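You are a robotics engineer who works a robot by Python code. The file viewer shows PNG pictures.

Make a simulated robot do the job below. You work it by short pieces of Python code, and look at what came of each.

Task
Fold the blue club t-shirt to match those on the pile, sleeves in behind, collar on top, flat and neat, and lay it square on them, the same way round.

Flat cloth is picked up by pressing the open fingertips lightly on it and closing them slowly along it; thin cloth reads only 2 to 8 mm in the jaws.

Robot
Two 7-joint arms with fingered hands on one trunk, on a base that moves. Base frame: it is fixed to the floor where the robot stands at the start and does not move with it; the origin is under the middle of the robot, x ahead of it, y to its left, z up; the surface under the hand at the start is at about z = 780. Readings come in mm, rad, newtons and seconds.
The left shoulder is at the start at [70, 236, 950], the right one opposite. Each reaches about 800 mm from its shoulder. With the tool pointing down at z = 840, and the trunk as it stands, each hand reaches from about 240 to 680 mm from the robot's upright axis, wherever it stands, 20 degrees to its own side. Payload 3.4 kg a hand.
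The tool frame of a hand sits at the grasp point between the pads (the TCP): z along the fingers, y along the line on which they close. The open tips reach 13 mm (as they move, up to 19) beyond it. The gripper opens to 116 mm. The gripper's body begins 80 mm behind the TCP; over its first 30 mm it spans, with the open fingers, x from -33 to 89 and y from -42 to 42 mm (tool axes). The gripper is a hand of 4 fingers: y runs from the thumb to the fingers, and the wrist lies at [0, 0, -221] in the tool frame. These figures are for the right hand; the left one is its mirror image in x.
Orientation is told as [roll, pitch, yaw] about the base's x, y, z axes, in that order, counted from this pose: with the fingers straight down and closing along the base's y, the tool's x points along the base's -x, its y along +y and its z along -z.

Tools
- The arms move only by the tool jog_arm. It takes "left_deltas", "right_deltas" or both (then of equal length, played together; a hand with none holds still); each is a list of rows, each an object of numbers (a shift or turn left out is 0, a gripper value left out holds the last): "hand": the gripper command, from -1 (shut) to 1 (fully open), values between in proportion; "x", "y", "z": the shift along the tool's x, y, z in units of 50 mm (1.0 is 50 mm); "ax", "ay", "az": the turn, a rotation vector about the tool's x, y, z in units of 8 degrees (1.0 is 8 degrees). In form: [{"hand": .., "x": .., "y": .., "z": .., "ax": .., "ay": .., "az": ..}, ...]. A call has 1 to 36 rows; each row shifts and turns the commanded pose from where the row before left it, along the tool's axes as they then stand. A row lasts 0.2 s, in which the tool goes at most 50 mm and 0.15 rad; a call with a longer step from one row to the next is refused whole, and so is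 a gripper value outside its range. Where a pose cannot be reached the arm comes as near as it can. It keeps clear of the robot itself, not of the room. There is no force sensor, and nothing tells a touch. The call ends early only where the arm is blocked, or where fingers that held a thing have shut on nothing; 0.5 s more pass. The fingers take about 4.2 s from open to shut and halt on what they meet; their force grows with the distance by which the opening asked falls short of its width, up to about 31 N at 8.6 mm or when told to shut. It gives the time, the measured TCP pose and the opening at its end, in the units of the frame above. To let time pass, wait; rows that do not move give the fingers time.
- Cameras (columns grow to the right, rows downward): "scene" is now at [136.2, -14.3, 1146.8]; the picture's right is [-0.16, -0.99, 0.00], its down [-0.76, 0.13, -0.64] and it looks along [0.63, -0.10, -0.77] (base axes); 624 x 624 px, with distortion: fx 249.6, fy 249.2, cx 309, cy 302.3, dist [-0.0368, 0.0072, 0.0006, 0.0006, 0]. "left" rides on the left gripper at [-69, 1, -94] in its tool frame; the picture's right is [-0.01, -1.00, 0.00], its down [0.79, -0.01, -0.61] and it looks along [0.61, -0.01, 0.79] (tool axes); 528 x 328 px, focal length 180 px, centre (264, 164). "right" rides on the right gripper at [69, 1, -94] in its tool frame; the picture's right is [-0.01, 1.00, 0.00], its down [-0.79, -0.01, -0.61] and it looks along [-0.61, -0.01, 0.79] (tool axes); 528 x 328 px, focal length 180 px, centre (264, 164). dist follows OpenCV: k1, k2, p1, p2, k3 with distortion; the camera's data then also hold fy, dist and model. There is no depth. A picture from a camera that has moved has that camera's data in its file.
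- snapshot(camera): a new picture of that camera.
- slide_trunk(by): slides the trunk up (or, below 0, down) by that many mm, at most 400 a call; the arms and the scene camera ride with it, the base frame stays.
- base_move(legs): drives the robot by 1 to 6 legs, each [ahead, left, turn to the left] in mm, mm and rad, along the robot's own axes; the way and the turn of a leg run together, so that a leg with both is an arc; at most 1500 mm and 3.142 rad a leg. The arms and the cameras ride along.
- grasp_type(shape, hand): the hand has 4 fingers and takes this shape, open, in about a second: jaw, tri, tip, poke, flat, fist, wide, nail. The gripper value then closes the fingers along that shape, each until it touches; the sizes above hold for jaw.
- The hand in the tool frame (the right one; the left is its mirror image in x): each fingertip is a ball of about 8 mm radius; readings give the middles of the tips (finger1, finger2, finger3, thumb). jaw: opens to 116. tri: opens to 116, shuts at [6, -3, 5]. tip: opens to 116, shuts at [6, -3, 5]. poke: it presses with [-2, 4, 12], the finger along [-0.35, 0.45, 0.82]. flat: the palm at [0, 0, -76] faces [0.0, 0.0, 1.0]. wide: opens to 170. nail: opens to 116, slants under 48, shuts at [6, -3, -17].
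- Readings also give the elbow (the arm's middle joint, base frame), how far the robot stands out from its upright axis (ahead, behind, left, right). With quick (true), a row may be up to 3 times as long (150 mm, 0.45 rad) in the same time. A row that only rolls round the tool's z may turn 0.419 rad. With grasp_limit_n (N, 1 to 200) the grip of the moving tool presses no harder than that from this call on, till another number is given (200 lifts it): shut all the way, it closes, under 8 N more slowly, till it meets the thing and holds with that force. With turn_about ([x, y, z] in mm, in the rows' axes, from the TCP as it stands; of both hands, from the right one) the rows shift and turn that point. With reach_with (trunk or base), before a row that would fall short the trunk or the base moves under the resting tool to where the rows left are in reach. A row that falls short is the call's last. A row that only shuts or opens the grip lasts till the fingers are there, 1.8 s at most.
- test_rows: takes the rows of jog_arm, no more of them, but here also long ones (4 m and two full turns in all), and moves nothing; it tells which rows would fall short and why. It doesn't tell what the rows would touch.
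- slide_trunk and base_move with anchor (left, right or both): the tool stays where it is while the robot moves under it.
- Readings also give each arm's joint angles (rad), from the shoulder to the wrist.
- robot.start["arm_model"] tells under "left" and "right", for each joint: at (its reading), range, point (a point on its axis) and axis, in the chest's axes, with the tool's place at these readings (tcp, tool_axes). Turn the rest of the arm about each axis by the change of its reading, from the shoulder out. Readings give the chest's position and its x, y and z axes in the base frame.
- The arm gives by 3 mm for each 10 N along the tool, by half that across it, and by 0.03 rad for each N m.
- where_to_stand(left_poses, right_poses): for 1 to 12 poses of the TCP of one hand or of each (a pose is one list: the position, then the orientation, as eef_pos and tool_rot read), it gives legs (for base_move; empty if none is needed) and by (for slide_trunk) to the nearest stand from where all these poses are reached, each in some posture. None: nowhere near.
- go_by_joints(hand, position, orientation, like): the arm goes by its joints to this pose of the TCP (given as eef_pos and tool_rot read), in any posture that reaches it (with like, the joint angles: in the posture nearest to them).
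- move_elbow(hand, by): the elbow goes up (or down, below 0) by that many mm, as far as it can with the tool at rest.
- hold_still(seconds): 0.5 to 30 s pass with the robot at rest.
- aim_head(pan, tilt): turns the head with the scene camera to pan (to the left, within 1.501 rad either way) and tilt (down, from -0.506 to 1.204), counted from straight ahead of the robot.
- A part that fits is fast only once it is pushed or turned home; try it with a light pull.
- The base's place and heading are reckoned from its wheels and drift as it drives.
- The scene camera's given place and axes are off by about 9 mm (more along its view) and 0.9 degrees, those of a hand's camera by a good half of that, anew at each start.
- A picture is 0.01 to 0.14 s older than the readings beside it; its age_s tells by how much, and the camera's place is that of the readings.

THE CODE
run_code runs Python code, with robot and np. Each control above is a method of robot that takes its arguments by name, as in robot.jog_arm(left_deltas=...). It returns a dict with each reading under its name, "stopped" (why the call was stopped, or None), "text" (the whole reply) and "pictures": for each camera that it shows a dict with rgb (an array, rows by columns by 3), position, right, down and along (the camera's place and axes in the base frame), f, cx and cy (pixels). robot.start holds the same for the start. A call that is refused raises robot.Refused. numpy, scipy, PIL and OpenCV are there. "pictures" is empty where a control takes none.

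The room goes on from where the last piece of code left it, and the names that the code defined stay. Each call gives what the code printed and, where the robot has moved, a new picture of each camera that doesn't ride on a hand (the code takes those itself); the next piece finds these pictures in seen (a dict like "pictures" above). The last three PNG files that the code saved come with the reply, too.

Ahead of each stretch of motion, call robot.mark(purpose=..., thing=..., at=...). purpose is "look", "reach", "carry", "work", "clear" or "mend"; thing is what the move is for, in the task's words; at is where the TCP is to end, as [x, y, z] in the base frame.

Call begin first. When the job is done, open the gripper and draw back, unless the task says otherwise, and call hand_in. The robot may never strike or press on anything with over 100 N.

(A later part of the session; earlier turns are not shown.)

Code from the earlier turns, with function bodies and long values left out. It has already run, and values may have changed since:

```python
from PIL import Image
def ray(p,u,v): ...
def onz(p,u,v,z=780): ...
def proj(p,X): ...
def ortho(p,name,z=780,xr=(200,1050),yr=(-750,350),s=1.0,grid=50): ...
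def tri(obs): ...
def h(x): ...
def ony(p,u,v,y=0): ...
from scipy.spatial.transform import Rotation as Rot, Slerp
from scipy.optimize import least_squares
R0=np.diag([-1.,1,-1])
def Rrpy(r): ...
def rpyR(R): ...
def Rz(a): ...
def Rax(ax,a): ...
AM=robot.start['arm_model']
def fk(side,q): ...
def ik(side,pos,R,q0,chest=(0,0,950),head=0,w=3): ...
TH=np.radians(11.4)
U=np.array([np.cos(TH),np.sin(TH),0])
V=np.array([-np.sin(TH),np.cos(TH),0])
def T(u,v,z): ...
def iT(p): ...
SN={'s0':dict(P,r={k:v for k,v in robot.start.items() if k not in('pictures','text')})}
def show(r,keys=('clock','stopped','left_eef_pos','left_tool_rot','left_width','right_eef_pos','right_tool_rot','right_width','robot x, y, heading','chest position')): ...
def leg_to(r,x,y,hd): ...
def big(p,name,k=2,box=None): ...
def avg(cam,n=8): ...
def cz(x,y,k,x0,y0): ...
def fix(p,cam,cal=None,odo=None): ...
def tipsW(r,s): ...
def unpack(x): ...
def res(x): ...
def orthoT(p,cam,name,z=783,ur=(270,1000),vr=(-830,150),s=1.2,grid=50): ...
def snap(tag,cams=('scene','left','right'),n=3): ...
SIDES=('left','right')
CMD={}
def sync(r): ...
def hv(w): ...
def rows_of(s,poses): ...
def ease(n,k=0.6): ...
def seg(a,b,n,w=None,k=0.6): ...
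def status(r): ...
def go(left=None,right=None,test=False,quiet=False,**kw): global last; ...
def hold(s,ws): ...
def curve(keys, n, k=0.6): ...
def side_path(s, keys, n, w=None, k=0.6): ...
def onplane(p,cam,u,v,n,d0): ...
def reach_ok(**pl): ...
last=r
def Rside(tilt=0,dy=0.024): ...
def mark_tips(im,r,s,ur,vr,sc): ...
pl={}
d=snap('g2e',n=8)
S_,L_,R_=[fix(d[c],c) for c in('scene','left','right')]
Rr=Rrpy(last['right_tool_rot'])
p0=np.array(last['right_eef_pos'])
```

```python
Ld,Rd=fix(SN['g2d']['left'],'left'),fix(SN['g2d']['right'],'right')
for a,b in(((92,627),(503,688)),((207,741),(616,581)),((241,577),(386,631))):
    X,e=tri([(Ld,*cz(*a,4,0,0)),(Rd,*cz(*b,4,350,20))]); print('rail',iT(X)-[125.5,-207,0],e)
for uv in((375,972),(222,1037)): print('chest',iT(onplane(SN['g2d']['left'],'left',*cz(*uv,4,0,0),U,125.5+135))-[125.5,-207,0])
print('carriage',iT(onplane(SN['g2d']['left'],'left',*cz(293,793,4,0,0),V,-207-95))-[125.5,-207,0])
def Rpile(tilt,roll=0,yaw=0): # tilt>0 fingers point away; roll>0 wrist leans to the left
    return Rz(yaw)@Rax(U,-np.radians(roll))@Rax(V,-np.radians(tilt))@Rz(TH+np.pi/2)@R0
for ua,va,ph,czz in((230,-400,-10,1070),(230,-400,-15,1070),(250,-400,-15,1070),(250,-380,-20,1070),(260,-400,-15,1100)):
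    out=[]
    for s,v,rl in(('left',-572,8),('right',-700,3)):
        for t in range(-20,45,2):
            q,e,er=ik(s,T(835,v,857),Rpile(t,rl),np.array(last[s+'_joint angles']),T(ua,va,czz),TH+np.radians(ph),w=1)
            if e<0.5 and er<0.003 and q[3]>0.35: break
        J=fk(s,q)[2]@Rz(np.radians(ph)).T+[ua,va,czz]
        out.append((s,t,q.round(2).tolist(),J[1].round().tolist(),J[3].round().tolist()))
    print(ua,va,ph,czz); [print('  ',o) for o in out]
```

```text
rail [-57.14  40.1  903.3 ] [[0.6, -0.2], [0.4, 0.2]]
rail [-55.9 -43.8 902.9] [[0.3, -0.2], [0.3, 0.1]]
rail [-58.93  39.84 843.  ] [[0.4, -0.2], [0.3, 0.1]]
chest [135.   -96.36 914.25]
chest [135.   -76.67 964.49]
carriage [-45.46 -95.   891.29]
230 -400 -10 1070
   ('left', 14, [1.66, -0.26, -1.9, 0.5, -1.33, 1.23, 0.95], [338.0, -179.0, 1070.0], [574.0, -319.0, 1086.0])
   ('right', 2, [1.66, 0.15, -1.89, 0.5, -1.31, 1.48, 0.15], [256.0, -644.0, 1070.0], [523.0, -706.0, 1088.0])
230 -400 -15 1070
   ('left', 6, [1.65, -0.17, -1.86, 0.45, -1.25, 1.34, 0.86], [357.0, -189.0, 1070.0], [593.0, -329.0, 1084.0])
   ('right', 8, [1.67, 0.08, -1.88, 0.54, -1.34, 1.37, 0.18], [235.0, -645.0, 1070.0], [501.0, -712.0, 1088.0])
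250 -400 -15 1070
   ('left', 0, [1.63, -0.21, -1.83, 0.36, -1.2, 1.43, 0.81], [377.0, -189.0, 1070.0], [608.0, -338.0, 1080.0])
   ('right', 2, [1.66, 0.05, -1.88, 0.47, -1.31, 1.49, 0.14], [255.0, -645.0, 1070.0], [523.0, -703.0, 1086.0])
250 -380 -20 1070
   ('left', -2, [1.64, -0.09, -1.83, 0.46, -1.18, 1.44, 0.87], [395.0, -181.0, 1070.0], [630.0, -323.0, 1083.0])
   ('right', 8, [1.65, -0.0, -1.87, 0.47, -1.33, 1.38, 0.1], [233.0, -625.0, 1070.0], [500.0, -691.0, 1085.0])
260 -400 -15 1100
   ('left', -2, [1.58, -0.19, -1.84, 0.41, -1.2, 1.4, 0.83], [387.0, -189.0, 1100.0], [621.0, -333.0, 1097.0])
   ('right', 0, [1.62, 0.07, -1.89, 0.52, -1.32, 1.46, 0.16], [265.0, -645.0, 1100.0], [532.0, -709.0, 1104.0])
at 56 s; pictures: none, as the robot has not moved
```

```python
def ik3(side,pos,R,q0,chest,head,q3):
    Rc=Rz(head); p=Rc.T@(np.array(pos)-chest); Rr=Rc.T@R
    rg=np.array(AM[side]['range']); lo=rg[:,0]+0.02; hi=rg[:,1]-0.02; lo[3]=0.3
    q0=np.clip(q0,lo+1e-3,hi-1e-3)
    def f(q):
        a,b,_=fk(side,q)
        return np.r_[a-p,200*Rot.from_matrix(b@Rr.T).as_rotvec(),20*(q[2]-q3)]
    s=least_squares(f,q0,bounds=(lo,hi))
    return s.x,np.linalg.norm(s.fun[:6])
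PATH=[(585,1085),(650,1030),(735,965),(800,905),(832,858)]
for ua,va,ph,czz,rl,rr,tf in((272,-340,-20,1070,12,8,4),(272,-340,-20,1020,12,8,4),(272,-300,-20,1040,15,10,10),(275,-300,-25,1040,12,10,12),(272,-260,-25,1040,18,12,14),(275,-320,-15,1040,15,10,12)):
    print('stand',ua,va,ph,czz)
    for s,v,ro,q3 in(('left',-570,rl,-2.0),('right',-706,rr,-2.45),('right',-706,rr,-2.2),('right',-706,rr,-1.9)):
        q=np.array(last[s+'_joint angles']); o=[]
        for i,(u,z) in enumerate(PATH):
            q,e=ik3(s,T(u,v,z),Rpile(tf*(i/4)**2,ro),q,T(ua,va,czz),TH+np.radians(ph),q3)
            J=fk(s,q)[2]@Rz(np.radians(ph)).T+[ua,va,czz]
            o.append('%d(q1 %.1f q4 %.1f q6 %.1f%s)'%(J[3][1],q[0],q[3],q[5],' ERR %d'%e if e>1 else ''))
        print('  ',s,q3,' '.join(o))
```

```text
stand 272 -340 -20 1070
   left -2.0 -221(q1 2.6 q4 1.4 q6 1.3) -224(q1 2.4 q4 1.4 q6 1.2) -234(q1 2.1 q4 1.2 q6 1.2) -252(q1 1.9 q4 1.0 q6 1.2) -266(q1 1.8 q4 0.8 q6 1.2)
   right -2.45 -751(q1 2.8 q4 1.8 q6 1.6) -740(q1 2.6 q4 1.6 q6 1.4) -714(q1 2.3 q4 1.3 q6 1.3) -684(q1 2.0 q4 0.9 q6 1.3) -661(q1 1.8 q4 0.6 q6 1.3)
   right -2.2 -783(q1 2.7 q4 1.8 q6 1.7) -772(q1 2.5 q4 1.6 q6 1.6) -742(q1 2.2 q4 1.3 q6 1.5) -702(q1 1.9 q4 0.9 q6 1.4) -672(q1 1.8 q4 0.6 q6 1.4)
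   right -1.9 -805(q1 2.4 q4 1.8 q6 1.9) -795(q1 2.2 q4 1.6 q6 1.7) -762(q1 2.0 q4 1.3 q6 1.6) -716(q1 1.8 q4 0.9 q6 1.5) -680(q1 1.7 q4 0.6 q6 1.4)
stand 272 -340 -20 1020
   left -2.0 -227(q1 2.7 q4 1.2 q6 1.4) -228(q1 2.5 q4 1.2 q6 1.4) -238(q1 2.2 q4 1.1 q6 1.3) -256(q1 2.0 q4 0.9 q6 1.3) -267(q1 1.9 q4 0.8 q6 1.3)
   right -2.45 -732(q1 2.9 q4 1.6 q6 1.7) -725(q1 2.7 q4 1.5 q6 1.6) -703(q1 2.4 q4 1.2 q6 1.5) -676(q1 2.1 q4 0.8 q6 1.4) -656(q1 1.9 q4 0.5 q6 1.4)
   right -2.2 -764(q1 2.7 q4 1.6 q6 1.8) -756(q1 2.5 q4 1.5 q6 1.7) -729(q1 2.3 q4 1.2 q6 1.6) -692(q1 2.0 q4 0.8 q6 1.5) -665(q1 1.8 q4 0.5 q6 1.4)
   right -1.9 -788(q1 2.5 q4 1.6 q6 2.0) -780(q1 2.3 q4 1.5 q6 1.8) -749(q1 2.1 q4 1.2 q6 1.7) -705(q1 1.9 q4 0.8 q6 1.6) -672(q1 1.8 q4 0.5 q6 1.5)
stand 272 -300 -20 1040
   left -2.0 -214(q1 2.6 q4 1.2 q6 1.3) -215(q1 2.4 q4 1.2 q6 1.3) -226(q1 2.1 q4 1.0 q6 1.3) -242(q1 1.9 q4 0.8 q6 1.2) -249(q1 1.8 q4 0.7 q6 1.1)
   right -2.45 -716(q1 2.8 q4 1.6 q6 1.7) -707(q1 2.6 q4 1.5 q6 1.5) -685(q1 2.3 q4 1.2 q6 1.4) -662(q1 2.1 q4 0.9 q6 1.3) -655(q1 2.0 q4 0.8 q6 1.2)
   right -2.2 -744(q1 2.7 q4 1.6 q6 1.8) -735(q1 2.5 q4 1.5 q6 1.7) -709(q1 2.2 q4 1.2 q6 1.5) -680(q1 2.0 q4 0.9 q6 1.4) -670(q1 1.9 q4 0.8 q6 1.3)
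   right -1.9 -765(q1 2.5 q4 1.6 q6 2.0) -756(q1 2.3 q4 1.5 q6 1.8) -728(q1 2.1 q4 1.2 q6 1.7) -694(q1 1.9 q4 0.9 q6 1.5) -682(q1 1.8 q4 0.8 q6 1.4)
stand 275 -300 -25 1040
   left -2.0 -223(q1 2.6 q4 1.2 q6 1.4) -223(q1 2.4 q4 1.2 q6 1.3) -230(q1 2.2 q4 1.1 q6 1.3) -241(q1 2.0 q4 1.0 q6 1.2) -245(q1 1.8 q4 0.9 q6 1.2)
   right -2.45 -693(q1 2.8 q4 1.5 q6 1.6) -686(q1 2.6 q4 1.4 q6 1.5) -667(q1 2.3 q4 1.1 q6 1.4) -645(q1 2.0 q4 0.8 q6 1.3) -640(q1 1.9 q4 0.7 q6 1.2)
   right -2.2 -725(q1 2.6 q4 1.5 q6 1.8) -717(q1 2.4 q4 1.4 q6 1.6) -692(q1 2.2 q4 1.1 q6 1.5) -660(q1 2.0 q4 0.8 q6 1.4) -652(q1 1.8 q4 0.7 q6 1.2)
   right -1.9 -751(q1 2.4 q4 1.5 q6 1.9) -742(q1 2.2 q4 1.4 q6 1.8) -711(q1 2.0 q4 1.1 q6 1.6) -673(q1 1.8 q4 0.8 q6 1.5) -662(q1 1.7 q4 0.7 q6 1.3)
stand 272 -260 -25 1040
   left -2.0 -201(q1 2.5 q4 1.1 q6 1.3) -201(q1 2.4 q4 1.1 q6 1.2) -209(q1 2.1 q4 1.0 q6 1.2) -221(q1 1.9 q4 0.9 q6 1.1) -225(q1 1.8 q4 0.8 q6 1.1)
   right -2.45 -666(q1 2.7 q4 1.5 q6 1.7) -659(q1 2.5 q4 1.3 q6 1.5) -638(q1 2.2 q4 1.0 q6 1.4) -614(q1 2.0 q4 0.7 q6 1.3) -611(q1 1.9 q4 0.6 q6 1.1)
   right -2.2 -695(q1 2.6 q4 1.5 q6 1.8) -686(q1 2.4 q4 1.3 q6 1.6) -659(q1 2.1 q4 1.0 q6 1.5) -626(q1 1.9 q4 0.7 q6 1.4) -621(q1 1.8 q4 0.6 q6 1.2)
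   right -1.9 -717(q1 2.4 q4 1.5 q6 1.9) -708(q1 2.2 q4 1.3 q6 1.8) -677(q1 2.0 q4 1.0 q6 1.6) -636(q1 1.8 q4 0.7 q6 1.5) -629(q1 1.7 q4 0.6 q6 1.3)
stand 275 -320 -15 1040
   left -2.0 -217(q1 2.6 q4 1.2 q6 1.3) -219(q1 2.4 q4 1.2 q6 1.3) -230(q1 2.1 q4 1.0 q6 1.2) -247(q1 1.9 q4 0.8 q6 1.2) -252(q1 1.8 q4 0.7 q6 1.1)
   right -2.45 -752(q1 2.9 q4 1.7 q6 1.8) -744(q1 2.7 q4 1.6 q6 1.6) -721(q1 2.4 q4 1.4 q6 1.4) -701(q1 2.2 q4 1.2 q6 1.2) -699(q1 2.1 q4 1.1 q6 1.1)
   right -2.2 -777(q1 2.7 q4 1.7 q6 1.9) -769(q1 2.5 q4 1.6 q6 1.7) -746(q1 2.3 q4 1.4 q6 1.5) -723(q1 2.1 q4 1.2 q6 1.4) -720(q1 2.0 q4 1.1 q6 1.2)
   right -1.9 -791(q1 2.6 q4 1.7 q6 2.0) -787(q1 2.3 q4 1.6 q6 1.9) -764(q1 2.1 q4 1.4 q6 1.7) -739(q1 1.9 q4 1.2 q6 1.5) -735(q1 1.8 q4 1.1 q6 1.3)
at 56 s; pictures: none, as the robot has not moved
```

```python
def Rmid(dy=0.035): return Rz(TH+dy)@R0
G3={'left':(599,-195.6),'right':(463,-200.4)}
pl={}
for s in SIDES:
    u,v,z=iT(CMD[s][0]); ue,ve=G3[s]
    ks=curve([(u,v,z,1),((u+ue)/2+(6 if s=='left' else -15),(v+ve)/2,866,.45),(ue,ve,826,0)],16,k=0.4)
    y0=rpyR(CMD[s][1])[2]-TH
    pl[s]=[(T(*c[:3]),Rmid(0.035+(y0-0.035)*c[3]),64) for c in ks]
    q=np.array(last[s+'_joint angles'])
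    for p,R,_ in pl[s][::3]:
        q,e,er=ik(s,p,R,q,np.array(last['chest position']),last['robot x, y, heading'][2])
    print(s,q,e,fk(s,q)[2][[3,5]].round())
print(max(np.linalg.norm([r_['ax'],r_['ay'],r_['az']])*8/57.3 for r_ in rows_of('left',pl['left'])))
if reach_ok(**pl):
    robot.mark(purpose='reach',thing='blue club t-shirt, middle fold line at both edges',at=T(*G3['right'],797).round().tolist())
    r=go(**pl)
    d=snap('g3a')
    ur,vr=(400,660),(-320,-60)
    ims=[mark_tips(orthoT(d[s],s,None,z=792,ur=ur,vr=vr,s=2.3,grid=20),last,s,ur,vr,2.3) for s in SIDES]
    Image.fromarray(np.hstack(ims)).save('a.png'); big(d['left'],'b.png',2); big(d['right'],'c.png',2)
```

```text
left [ 1.73  0.25 -1.85  1.49 -1.39  1.35 -0.34] 0.0006522969209639388 [[337. 278.  37.]
 [473.  12. -23.]]
right [ 2.31  0.03 -2.25  1.99 -0.94  0.82  2.97] 0.005758842371641285 [[ 283. -221.  171.]
 [ 337.    7.  -23.]]
0.12361121936857088
t 59.9 stopped None
left uvz [ 599.73 -195.8   825.9 ] err [ 0.73 -0.2  -0.1 ] rot err [0.07 0.19 0.  ] w 63.8
   tips [[-19.8, 39.6, 5.1], [18.6, 40.7, 4.6], [18.5, -40.2, 3.6], [-19.1, -39.7, 4.6]] tip z [812.82 813.44 814.28 813.16] q [1.735, 0.251, -1.838, 1.487, -1.389, 1.365, -0.342]
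right uvz [ 463.99 -200.16  825.7 ] err [ 0.99  0.24 -0.3 ] rot err [ 0.    0.   -0.11] w 63.8
   tips [[19.6, 40.5, 4.8], [-18.8, 39.3, 5.2], [-18.8, -39.2, 5.2], [19.1, -39.0, 4.0]] tip z [812.9 812.5 812.5 813.7] q [2.283, 0.056, -2.218, 1.993, -0.984, 0.852, 3.004]
chest [ 125.86 -207.06 1069.7 ] [166.0, -179.9, 0.199]
at 60 s; pictures: scene, a.png, b.png, c.png
```

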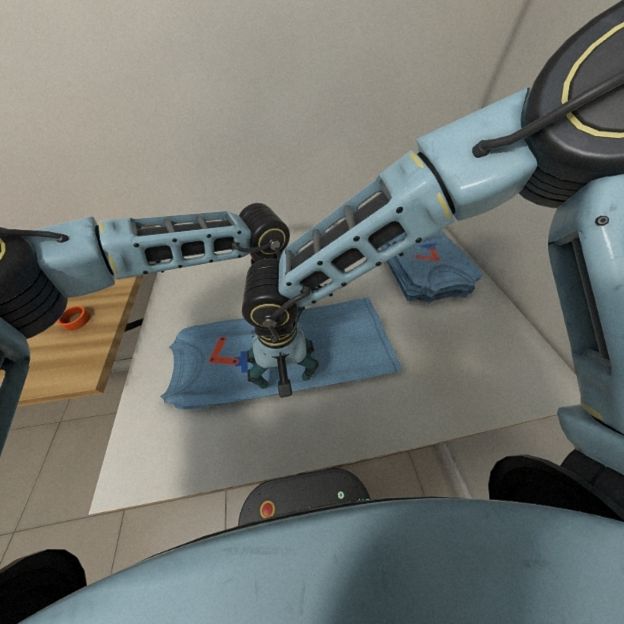

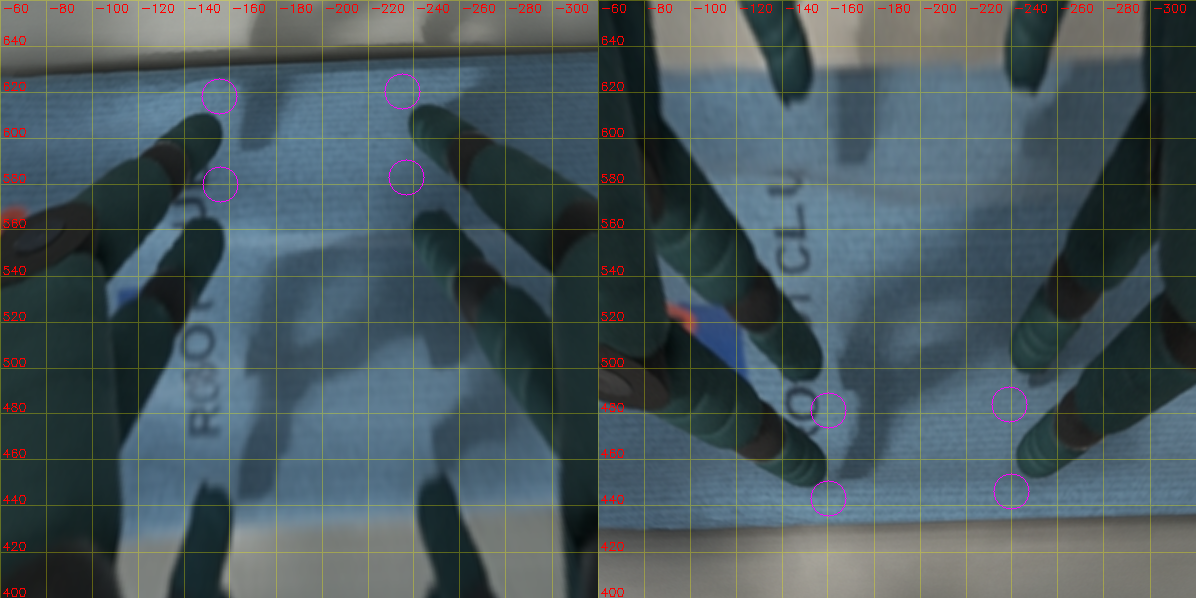

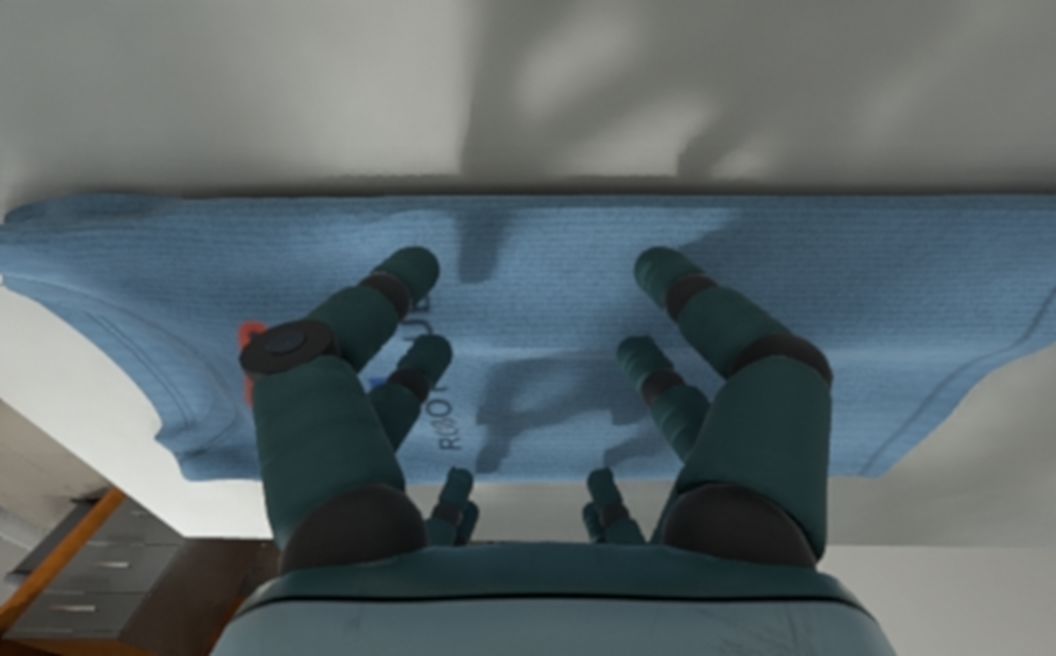

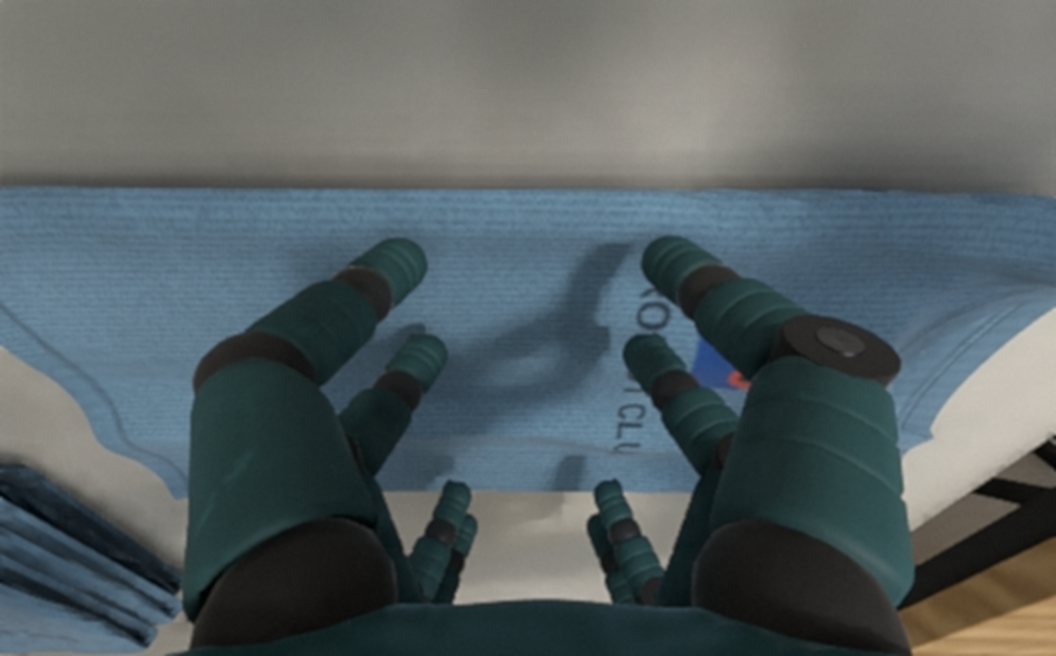

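```python
G3={'left':(599.5,-195.6),'right':(463.5,-200.4)}
pl={s:seg(CMD[s],(T(*G3[s],795),Rmid()),5) for s in SIDES}
up={s:pl[s]+seg(pl[s][-1][:2],(T(*G3[s],1040),Rmid()),12) for s in SIDES}
if reach_ok(**up):
    r=go(**pl)
    d=snap('g3b'); big(d['left'],'a.png',3,(100,40,430,260)); big(d['right'],'b.png',3,(100,40,430,260))
```

```text
t 61.4 stopped None
left uvz [ 599.59 -195.47  796.8 ] err [0.09 0.13 1.8 ] rot err [0.07 0.19 0.  ] w 64.0
   tips [[-19.8, 39.6, 5.1], [18.6, 40.7, 4.6], [18.5, -40.2, 3.6], [-19.1, -39.7, 4.6]] tip z [783.72 784.34 785.18 784.06] q [1.686, 0.239, -1.869, 1.471, -1.428, 1.316, -0.34]
right uvz [ 464.42 -200.04  796.6 ] err [0.92 0.36 1.6 ] rot err [ 0.15 -0.14  0.  ] w 63.8
   tips [[19.6, 40.5, 4.8], [-18.8, 39.3, 5.2], [-18.8, -39.2, 4.9], [19.1, -39.0, 4.0]] tip z [783.82 783.54 783.68 784.46] q [2.255, -0.012, -2.288, 1.979, -1.004, 0.759, 3.014]
chest [ 124.68 -206.82 1069.6 ] [166.0, -179.9, 0.199]
at 61 s; pictures: scene, a.png, b.png
```

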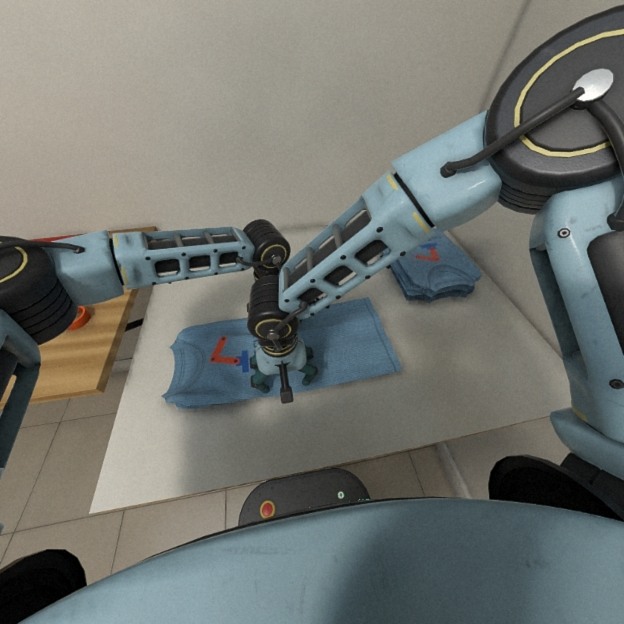

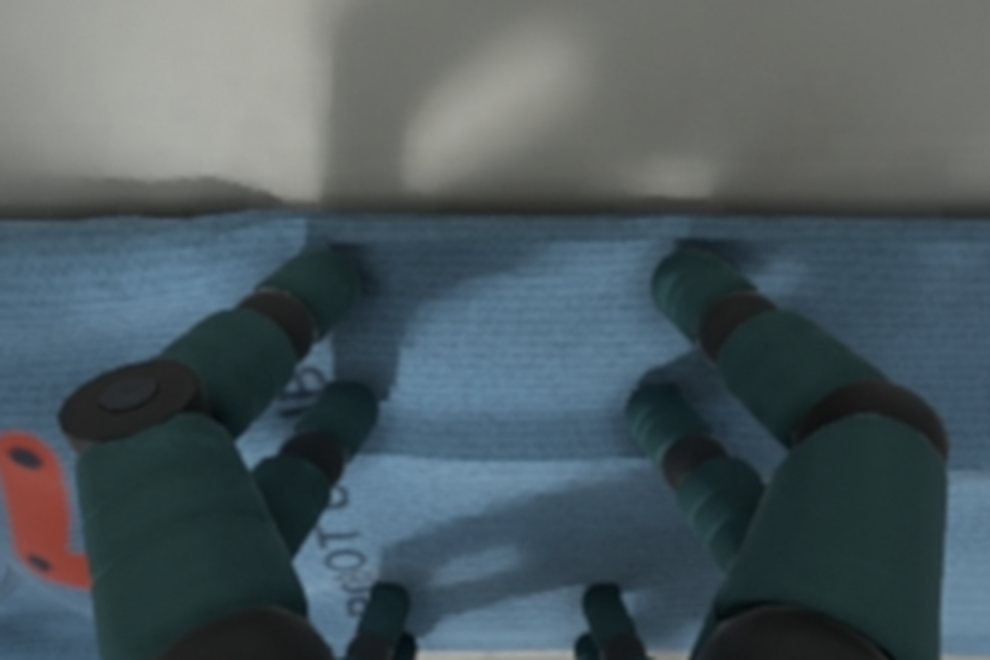

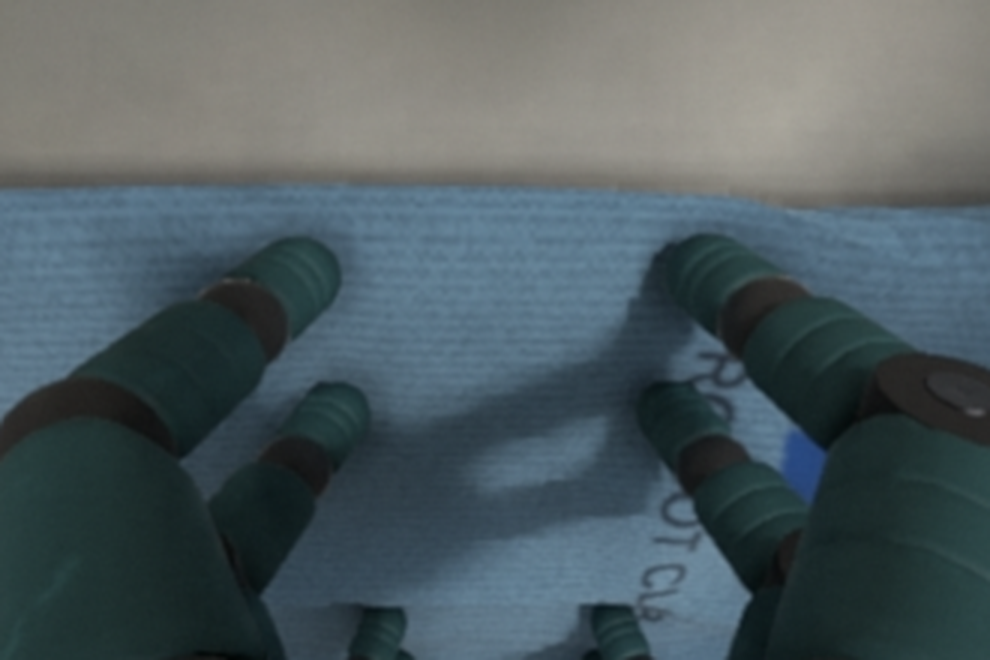

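```python
ws=list(np.linspace(60,16,11))+[0]
pl={s:[(T(*G3[s],794),Rmid(),w) for w in ws] for s in SIDES}
r=go(**pl)
d=snap('g3c'); big(d['left'],'a.png',2.2); big(d['right'],'b.png',2.2); big(d['scene'],'c.png',4,(140,260,430,440))
```

```text
t 66.5 stopped None
left uvz [ 599.89 -195.53  795.5 ] err [0.39 0.07 1.5 ] rot err [0.07 0.19 0.12] w 15.8
   tips [[-19.2, 8.3, 1.9], [18.7, 9.4, 2.4], [19.2, -9.7, 1.7], [-19.9, -11.6, 2.6]] tip z [785.56 785.17 785.84 784.82] q [1.682, 0.239, -1.871, 1.47, -1.429, 1.314, -0.342]
right uvz [ 464.38 -200.24  795.5 ] err [0.88 0.16 1.5 ] rot err [ 0.15 -0.14  0.  ] w 14.2
   tips [[19.0, 5.6, 2.0], [-19.2, 8.7, 3.4], [-19.2, -9.0, 1.8], [19.2, -10.7, 2.4]] tip z [785.45 784.18 785.74 785.02] q [2.253, -0.014, -2.29, 1.979, -1.005, 0.756, 3.018]
chest [ 124.88 -206.86 1069.4 ] [166.0, -179.9, 0.199]
at 68 s; pictures: scene, a.png, b.png, c.png
```

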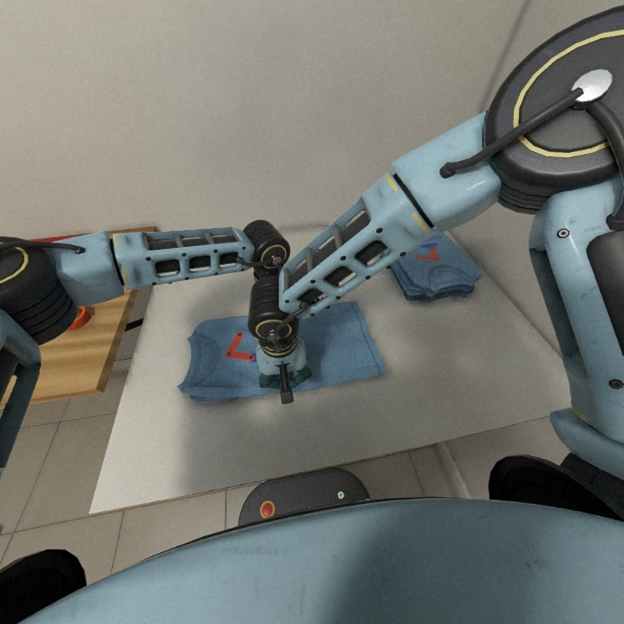

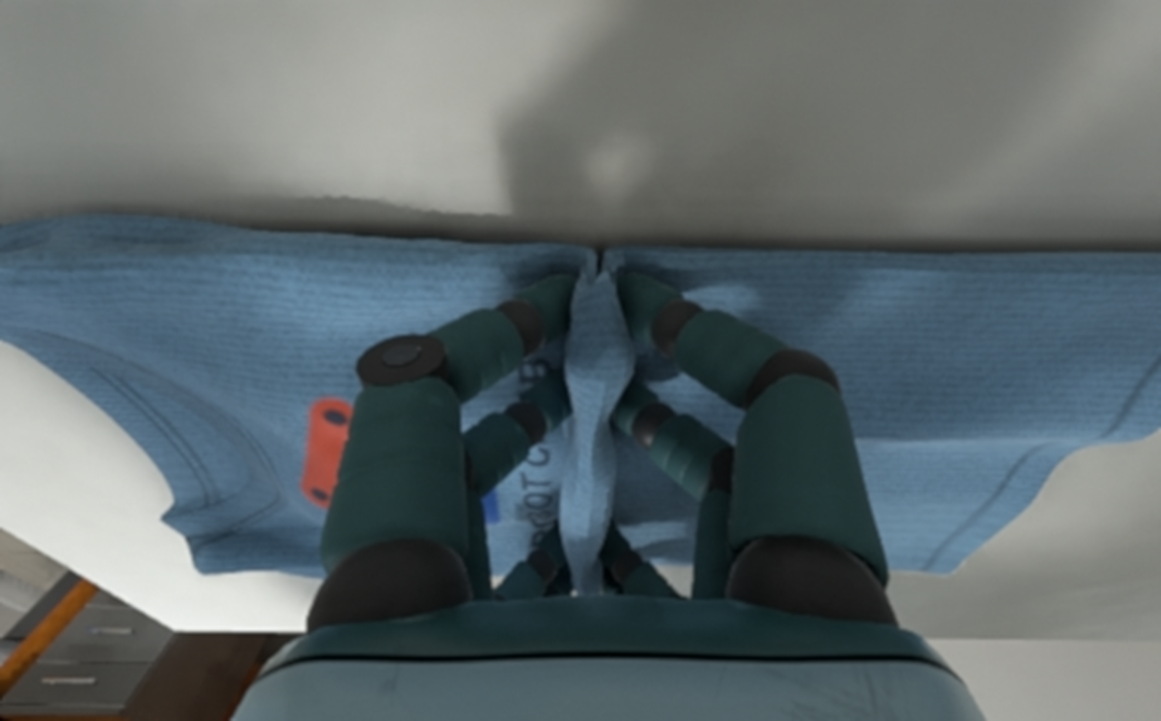

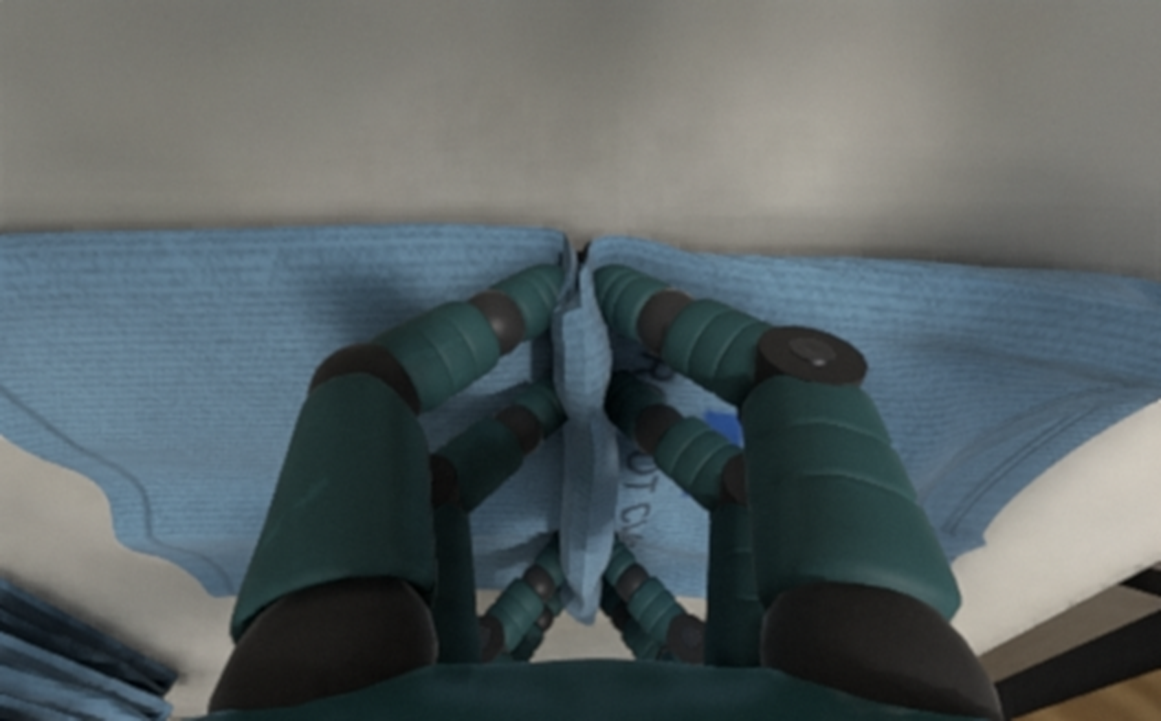

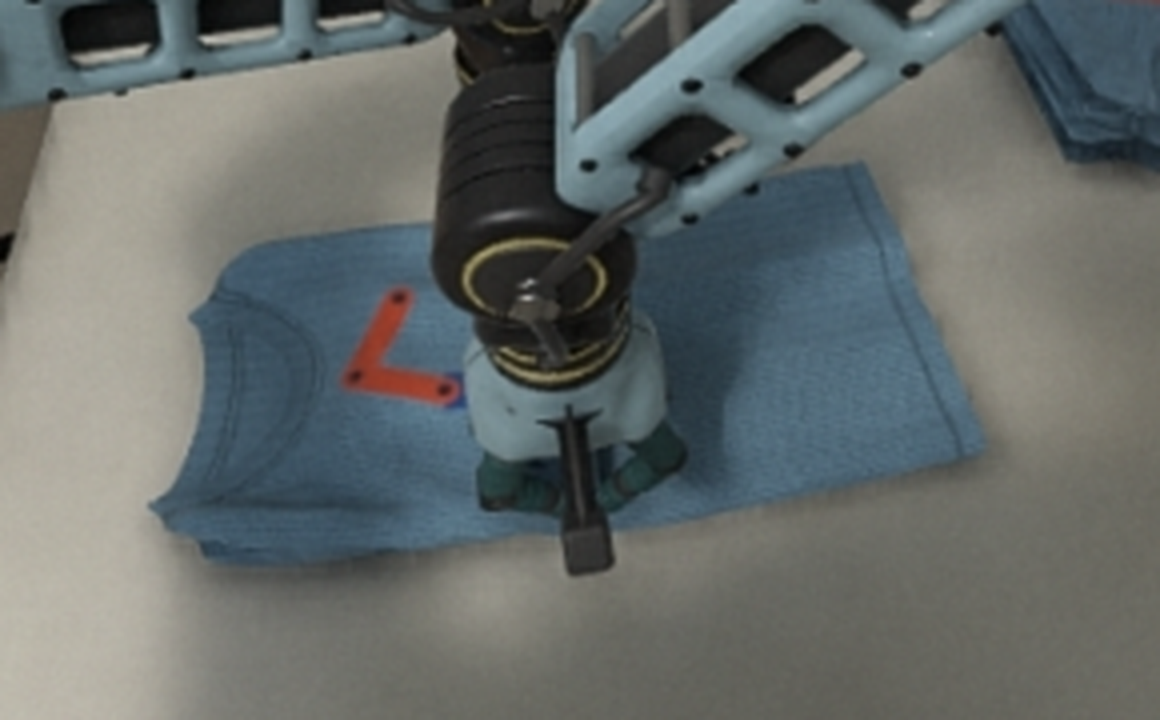

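```python
HS=68.0
def pair(u,v,z,psi,tilt=0,rl=0,rr=0,w=None,hs=None):
    hs=HS if hs is None else hs
    B=Rz(TH+np.radians(psi)-np.pi/2); c=T(u,v,z); o={}
    for s,sg,ro in(('left',1,rl),('right',-1,rr)):
        o[s]=(c+B@np.array([0,sg*hs,0]),B@Rax([1,0,0],-np.radians(ro))@Rax([0,1,0],-np.radians(tilt))@Rz(np.pi/2)@R0,w)
    return o
def pair_path(rows,w=None):
    ps=[pair(*c,w=w) for c in rows]; return {s:[p[s] for p in ps] for s in SIDES}
p0=pair(531.5,-198,794,2.0)
for s in SIDES: print(p0[s][0]-CMD[s][0],Rot.from_matrix(p0[s][1]@CMD[s][1].T).as_rotvec())
pl=pair_path(curve([(531.5,-198,794,2,0,0,0),(531.5,-198,920,2,0,0,0),(531.5,-198,1045,2,0,0,0)],16,k=0.6))
if reach_ok(**pl):
    robot.mark(purpose='work',thing='blue club t-shirt: fold in half, hem behind',at=pl['right'][-1][0].round().tolist())
    r=go(**pl)
    d=snap('g3d'); big(d['left'],'a.png',3.5,(120,0,410,290)); big(d['right'],'b.png',3.5,(120,0,410,290))
```

```text
[-0.04 -0.03  0.  ] [ 0.  0. -0.]
[0.04 0.03 0.  ] [ 0.  0. -0.]
t 71.5 stopped None
left uvz [ 600.61 -195.47 1044.8 ] err [ 1.15  0.15 -0.2 ] rot err [0.07 0.19 0.12] w 15.8
   tips [[-19.2, 8.3, 1.9], [18.7, 9.4, 2.4], [19.2, -9.7, 1.7], [-19.9, -11.6, 2.6]] tip z [1034.86 1034.47 1035.14 1034.12] q [2.047, 0.188, -1.606, 1.234, -1.141, 1.775, -0.454]
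right uvz [ 464.79 -200.22 1045.2 ] err [1.25 0.15 0.2 ] rot err [0.11 0.03 0.01] w 14.0
   tips [[19.0, 5.6, 2.0], [-19.2, 8.7, 3.4], [-19.2, -9.0, 1.8], [19.2, -10.7, 2.4]] tip z [1035.21 1033.82 1035.38 1034.78] q [2.564, 0.244, -1.932, 1.761, -0.632, 1.41, 2.786]
chest [ 125.54 -207.1  1069.9 ] [166.0, -179.9, 0.199]
at 73 s; pictures: scene, a.png, b.png
```

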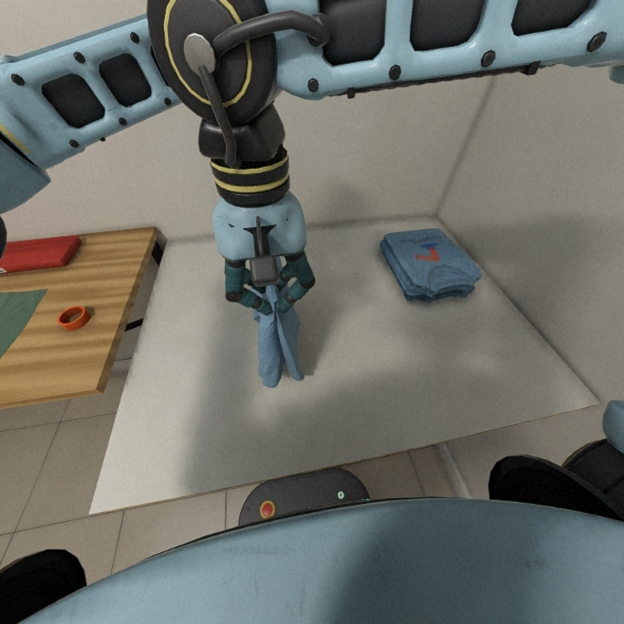

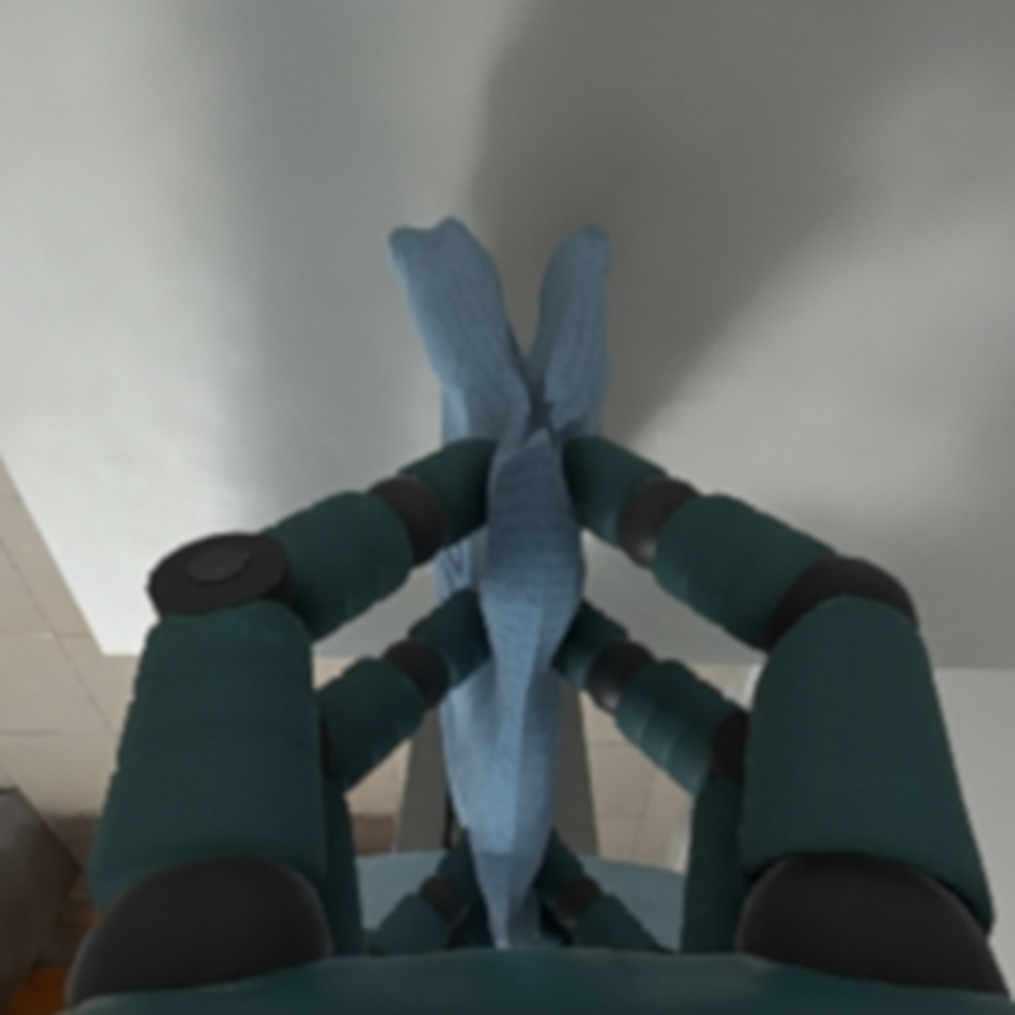

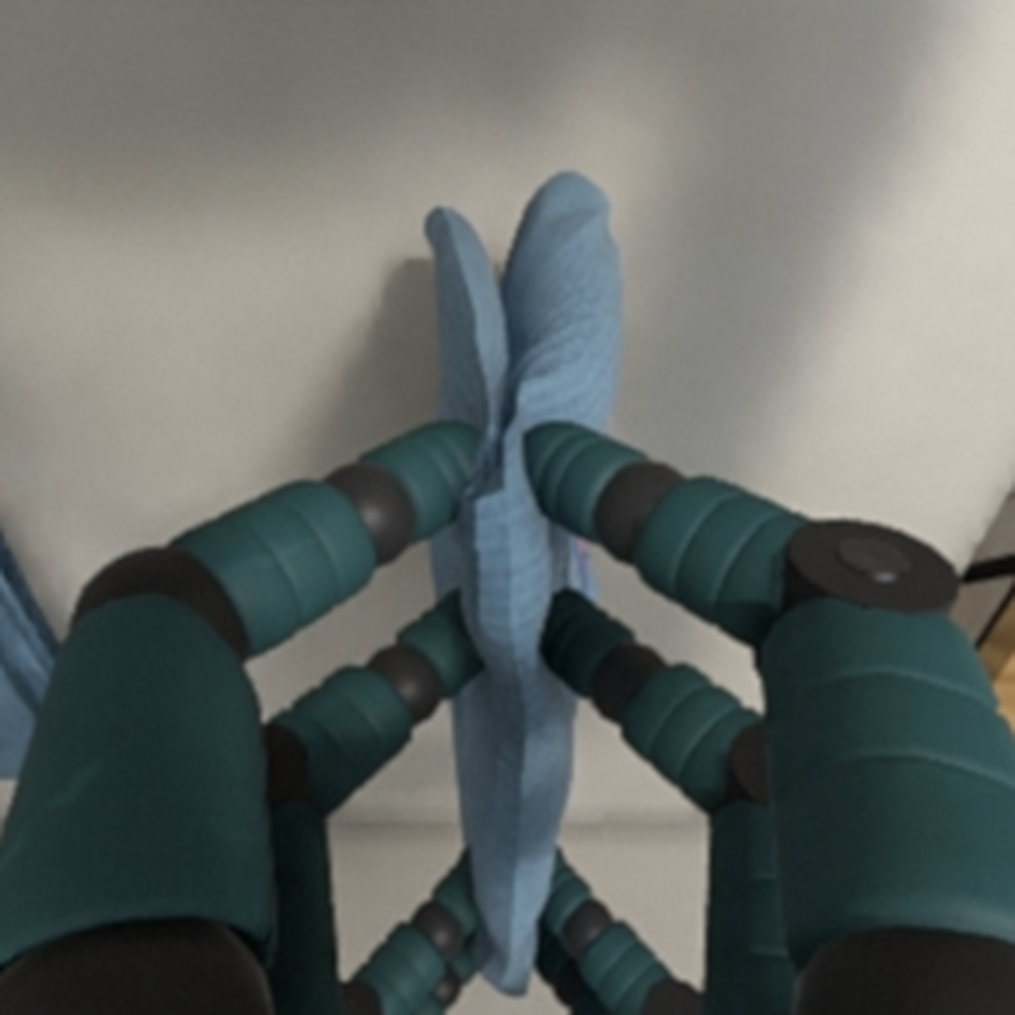

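```python
def plane_of(p,a,b):
    n=np.cross(ray(p,*a),ray(p,*b)); n/=np.linalg.norm(n); return n,n@p['position']
def line_at_z(pl1,pl2,z):
    return np.linalg.solve(np.array([pl1[0],pl2[0],[0,0,1]]),[pl1[1],pl2[1],z])
a=plane_of(Ld,cz(20,503,4,0,0),cz(440,408,4,0,0)); b=plane_of(Rd,cz(180,618,4,350,20),cz(420,737,4,350,20))
print('column left corner',iT(line_at_z(a,b,780))-[125.5,-207,0])
a=plane_of(Ld,cz(293,790,4,0,0),cz(565,655,4,0,0)); b=plane_of(Rd,cz(305,368,4,350,20),cz(680,467,4,350,20))
print('column right corner',iT(line_at_z(a,b,780))-[125.5,-207,0])
S_=fix(SN['g3d']['scene'],'scene')
for uv in((92,513),(350,466),(597,403)): print('edge',iT(onz(S_,*uv,779.5)))
print('hang',iT(onplane(SN['g3d']['scene'],'scene',301,381,U,435)),iT(onplane(SN['g3d']['scene'],'scene',270,387,U,430)))
big(SN['g3d']['scene'],'a.png',8,(220,270,340,400))
PATH=[(575,1085),(650,1030),(735,965),(800,905),(832,858)]
for ua,va,ph,rl,rr,tf in((268,-285,-26,12,10,14),(268,-270,-26,14,12,15),(262,-270,-28,14,12,17),(268,-285,-24,13,11,13)):
    print('stand',ua,va,ph,'column u',(np.array([ua,va])+Rz(np.radians(ph))[:2,:2]@[-57,95]).round())
    for s,q3 in(('left',-1.8),('right',-2.4),('right',-2.1),('right',-1.8)):
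        q=np.array(last[s+'_joint angles']); q[6]=1; o=[]
        for i,(u,z) in enumerate(PATH):
            p,R,_=pair(u,-639,z,90.5,tf*(i/4)**2,rl,rr)[s]
            q,e=ik3(s,p,R,q,T(ua,va,1070),TH+np.radians(ph),q3)
            J=fk(s,q)[2]@Rz(np.radians(ph)).T+[ua,va,1070]
            o.append('%d,%d(q4 %.1f q6 %.1f%s)'%(J[3][1],J[3][2],q[3],q[5],' ERR %d'%e if e>1 else ''))
        print('  ',s,q3,' '.join(o))
```

```text
column left corner [-58.93 103.65 780.  ]
column right corner [ -60.42 -103.05  780.  ]
edge [292.3  118.66 779.5 ]
edge [ 293.27 -293.87  779.5 ]
edge [ 310.84 -816.31  779.5 ]
hang [ 435.   -230.85  828.96] [ 430.   -173.86  835.19]
stand 268 -285 -26 column u [ 258. -175.]
   left -1.8 -222,1264(q4 1.2 q6 1.4) -221,1220(q4 1.2 q6 1.4) -227,1167(q4 1.1 q6 1.4) -238,1123(q4 0.9 q6 1.3) -243,1093(q4 0.9 q6 1.2)
   right -2.4 -699,1278(q4 1.6 q6 1.6) -686,1260(q4 1.4 q6 1.5) -663,1211(q4 1.1 q6 1.4) -633,1143(q4 0.7 q6 1.3) -625,1106(q4 0.5 q6 1.1)
   right -2.1 -733,1242(q4 1.6 q6 1.8) -718,1225(q4 1.4 q6 1.6) -687,1183(q4 1.1 q6 1.5) -646,1128(q4 0.7 q6 1.4) -635,1095(q4 0.5 q6 1.2)
   right -1.8 -753,1207(q4 1.6 q6 1.9) -738,1188(q4 1.4 q6 1.8) -702,1152(q4 1.1 q6 1.6) -654,1110(q4 0.7 q6 1.4) -640,1081(q4 0.5 q6 1.3)
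stand 268 -270 -26 column u [ 258. -160.]
   left -1.8 -215,1260(q4 1.2 q6 1.4) -214,1217(q4 1.2 q6 1.4) -220,1164(q4 1.0 q6 1.3) -232,1120(q4 0.9 q6 1.3) -237,1090(q4 0.8 q6 1.2)
   right -2.4 -688,1275(q4 1.6 q6 1.6) -675,1258(q4 1.4 q6 1.5) -651,1209(q4 1.0 q6 1.3) -622,1143(q4 0.7 q6 1.3) -617,1109(q4 0.6 q6 1.1)
   right -2.1 -720,1239(q4 1.6 q6 1.8) -706,1222(q4 1.4 q6 1.6) -675,1181(q4 1.0 q6 1.5) -635,1127(q4 0.7 q6 1.3) -627,1096(q4 0.6 q6 1.2)
   right -1.8 -740,1205(q4 1.6 q6 1.9) -725,1186(q4 1.4 q6 1.8) -690,1150(q4 1.0 q6 1.6) -643,1109(q4 0.7 q6 1.4) -633,1081(q4 0.6 q6 1.2)
stand 262 -270 -28 column u [ 256. -159.]
   left -1.8 -215,1259(q4 1.2 q6 1.4) -214,1217(q4 1.2 q6 1.4) -219,1165(q4 1.1 q6 1.3) -229,1122(q4 0.9 q6 1.3) -232,1091(q4 0.9 q6 1.2)
   right -2.4 -676,1280(q4 1.5 q6 1.6) -663,1257(q4 1.3 q6 1.5) -639,1200(q4 0.9 q6 1.4) -604,1122(q4 0.5 q6 1.3) -600,1088(q4 0.4 q6 1.1)
   right -2.1 -710,1245(q4 1.5 q6 1.7) -695,1223(q4 1.3 q6 1.6) -662,1176(q4 0.9 q6 1.5) -612,1113(q4 0.5 q6 1.4) -606,1082(q4 0.4 q6 1.1)
   right -1.8 -732,1210(q4 1.5 q6 1.9) -714,1188(q4 1.3 q6 1.8) -675,1149(q4 0.9 q6 1.6) -617,1102(q4 0.5 q6 1.4) -609,1074(q4 0.4 q6 1.2)
stand 268 -285 -24 column u [ 255. -175.]
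   left -1.8 -218,1264(q4 1.2 q6 1.4) -218,1220(q4 1.2 q6 1.4) -225,1166(q4 1.0 q6 1.3) -239,1120(q4 0.8 q6 1.3) -245,1090(q4 0.8 q6 1.2)
   right -2.4 -708,1274(q4 1.6 q6 1.6) -694,1259(q4 1.5 q6 1.5) -669,1215(q4 1.1 q6 1.4) -642,1153(q4 0.8 q6 1.3) -634,1117(q4 0.6 q6 1.1)
   right -2.1 -739,1237(q4 1.6 q6 1.8) -725,1223(q4 1.5 q6 1.6) -695,1185(q4 1.1 q6 1.5) -657,1135(q4 0.8 q6 1.4) -646,1102(q4 0.6 q6 1.2)
   right -1.8 -758,1203(q4 1.6 q6 1.9) -743,1185(q4 1.5 q6 1.8) -710,1152(q4 1.1 q6 1.6) -667,1113(q4 0.8 q6 1.5) -653,1084(q4 0.6 q6 1.3)
at 73 s; pictures: a.png
```

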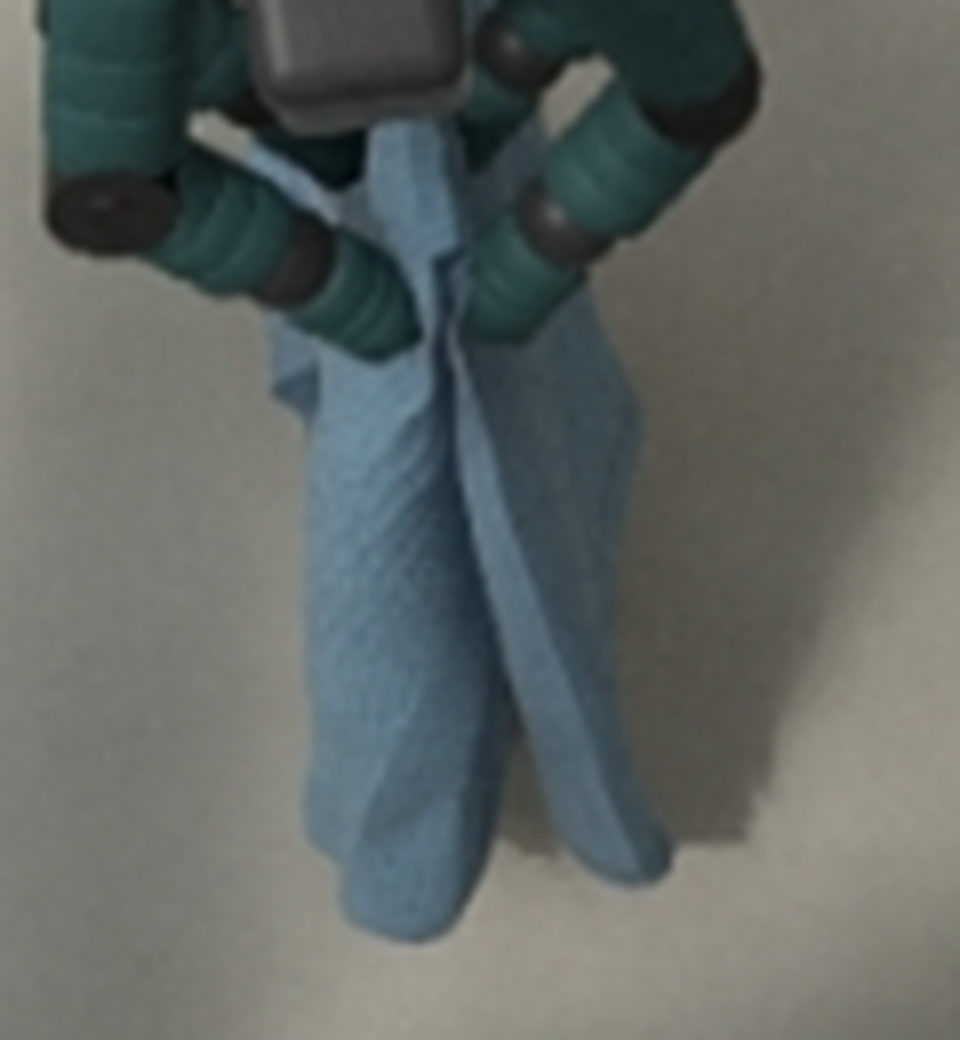

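```python
STAND=(266,-268,-27)
ch=iT(last['chest position']); hd=np.degrees(last['robot x, y, heading'][2]-TH)
rel=Rz(np.radians(hd-STAND[2]))[:2,:2]@np.array([545-STAND[0],-630-STAND[1]])
c1=np.array([125.5,-207])+rel; psi1=91.5+hd-STAND[2]; print(c1,psi1)
A=np.array([531.5,-198,1045,2,0,0,0]); B=np.array([c1[0],c1[1],1065,psi1,0,14,12])
rows=[A+(B-A)*t for t in ease(22,0.8)]
pl=pair_path(rows)
print(max(np.linalg.norm([r_['ax'],r_['ay'],r_['az']])*8/57.3 for r_ in rows_of('left',pl['left'])))
if reach_ok(**pl):
    robot.mark(purpose='carry',thing='folded blue club t-shirt, onto the pile',at=T(815,-706,864).round().tolist())
    r=go(**pl); print(r['stands out'],iT(r['right_elbow']),iT(r['left_elbow']))
    d=snap('g3e'); big(d['scene'],'a.png',3.5,(240,130,540,430)); big(d['left'],'b.png',2); big(d['right'],'c.png',2)
```

```text
[ 538.44 -402.87] 118.50186012310338
0.1300067629239563
t 81.1 stopped None
left uvz [ 507.18 -344.14 1065.4 ] err [ 1.19 -1.03  0.4 ] rot err [ 0.13 -0.04  0.02] w 15.2
   tips [[-18.7, 7.3, 1.3], [18.6, 7.6, 2.3], [19.6, -9.3, 2.8], [-17.7, -11.8, 2.4]] tip z [1051.62 1059.63 1059.42 1050.83] q [2.342, -0.021, -1.719, 1.379, -0.853, 1.351, 1.848]
right uvz [ 571.07 -462.91 1065.1 ] err [ 0.18 -0.28  0.1 ] rot err [-0.01  0.14 -0.21] w 14.0
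   tips [[19.1, 5.9, 0.9], [-18.5, 8.5, 2.0], [-19.0, -9.8, 2.4], [19.8, -10.9, 2.3]] tip z [1060.18 1051.34 1050.81 1058.92] q [2.374, 0.852, -1.895, 1.754, -1.215, 1.847, 0.332]
chest [ 125.27 -208.47 1069.4 ] [166.0, -179.9, 0.199]
[510.0, 260.0, 290.0, 500.0] [ 339.07 -630.46 1208.  ] [ 390.66   -5.32 1257.  ]
at 82 s; pictures: scene, a.png, b.png, c.png
```

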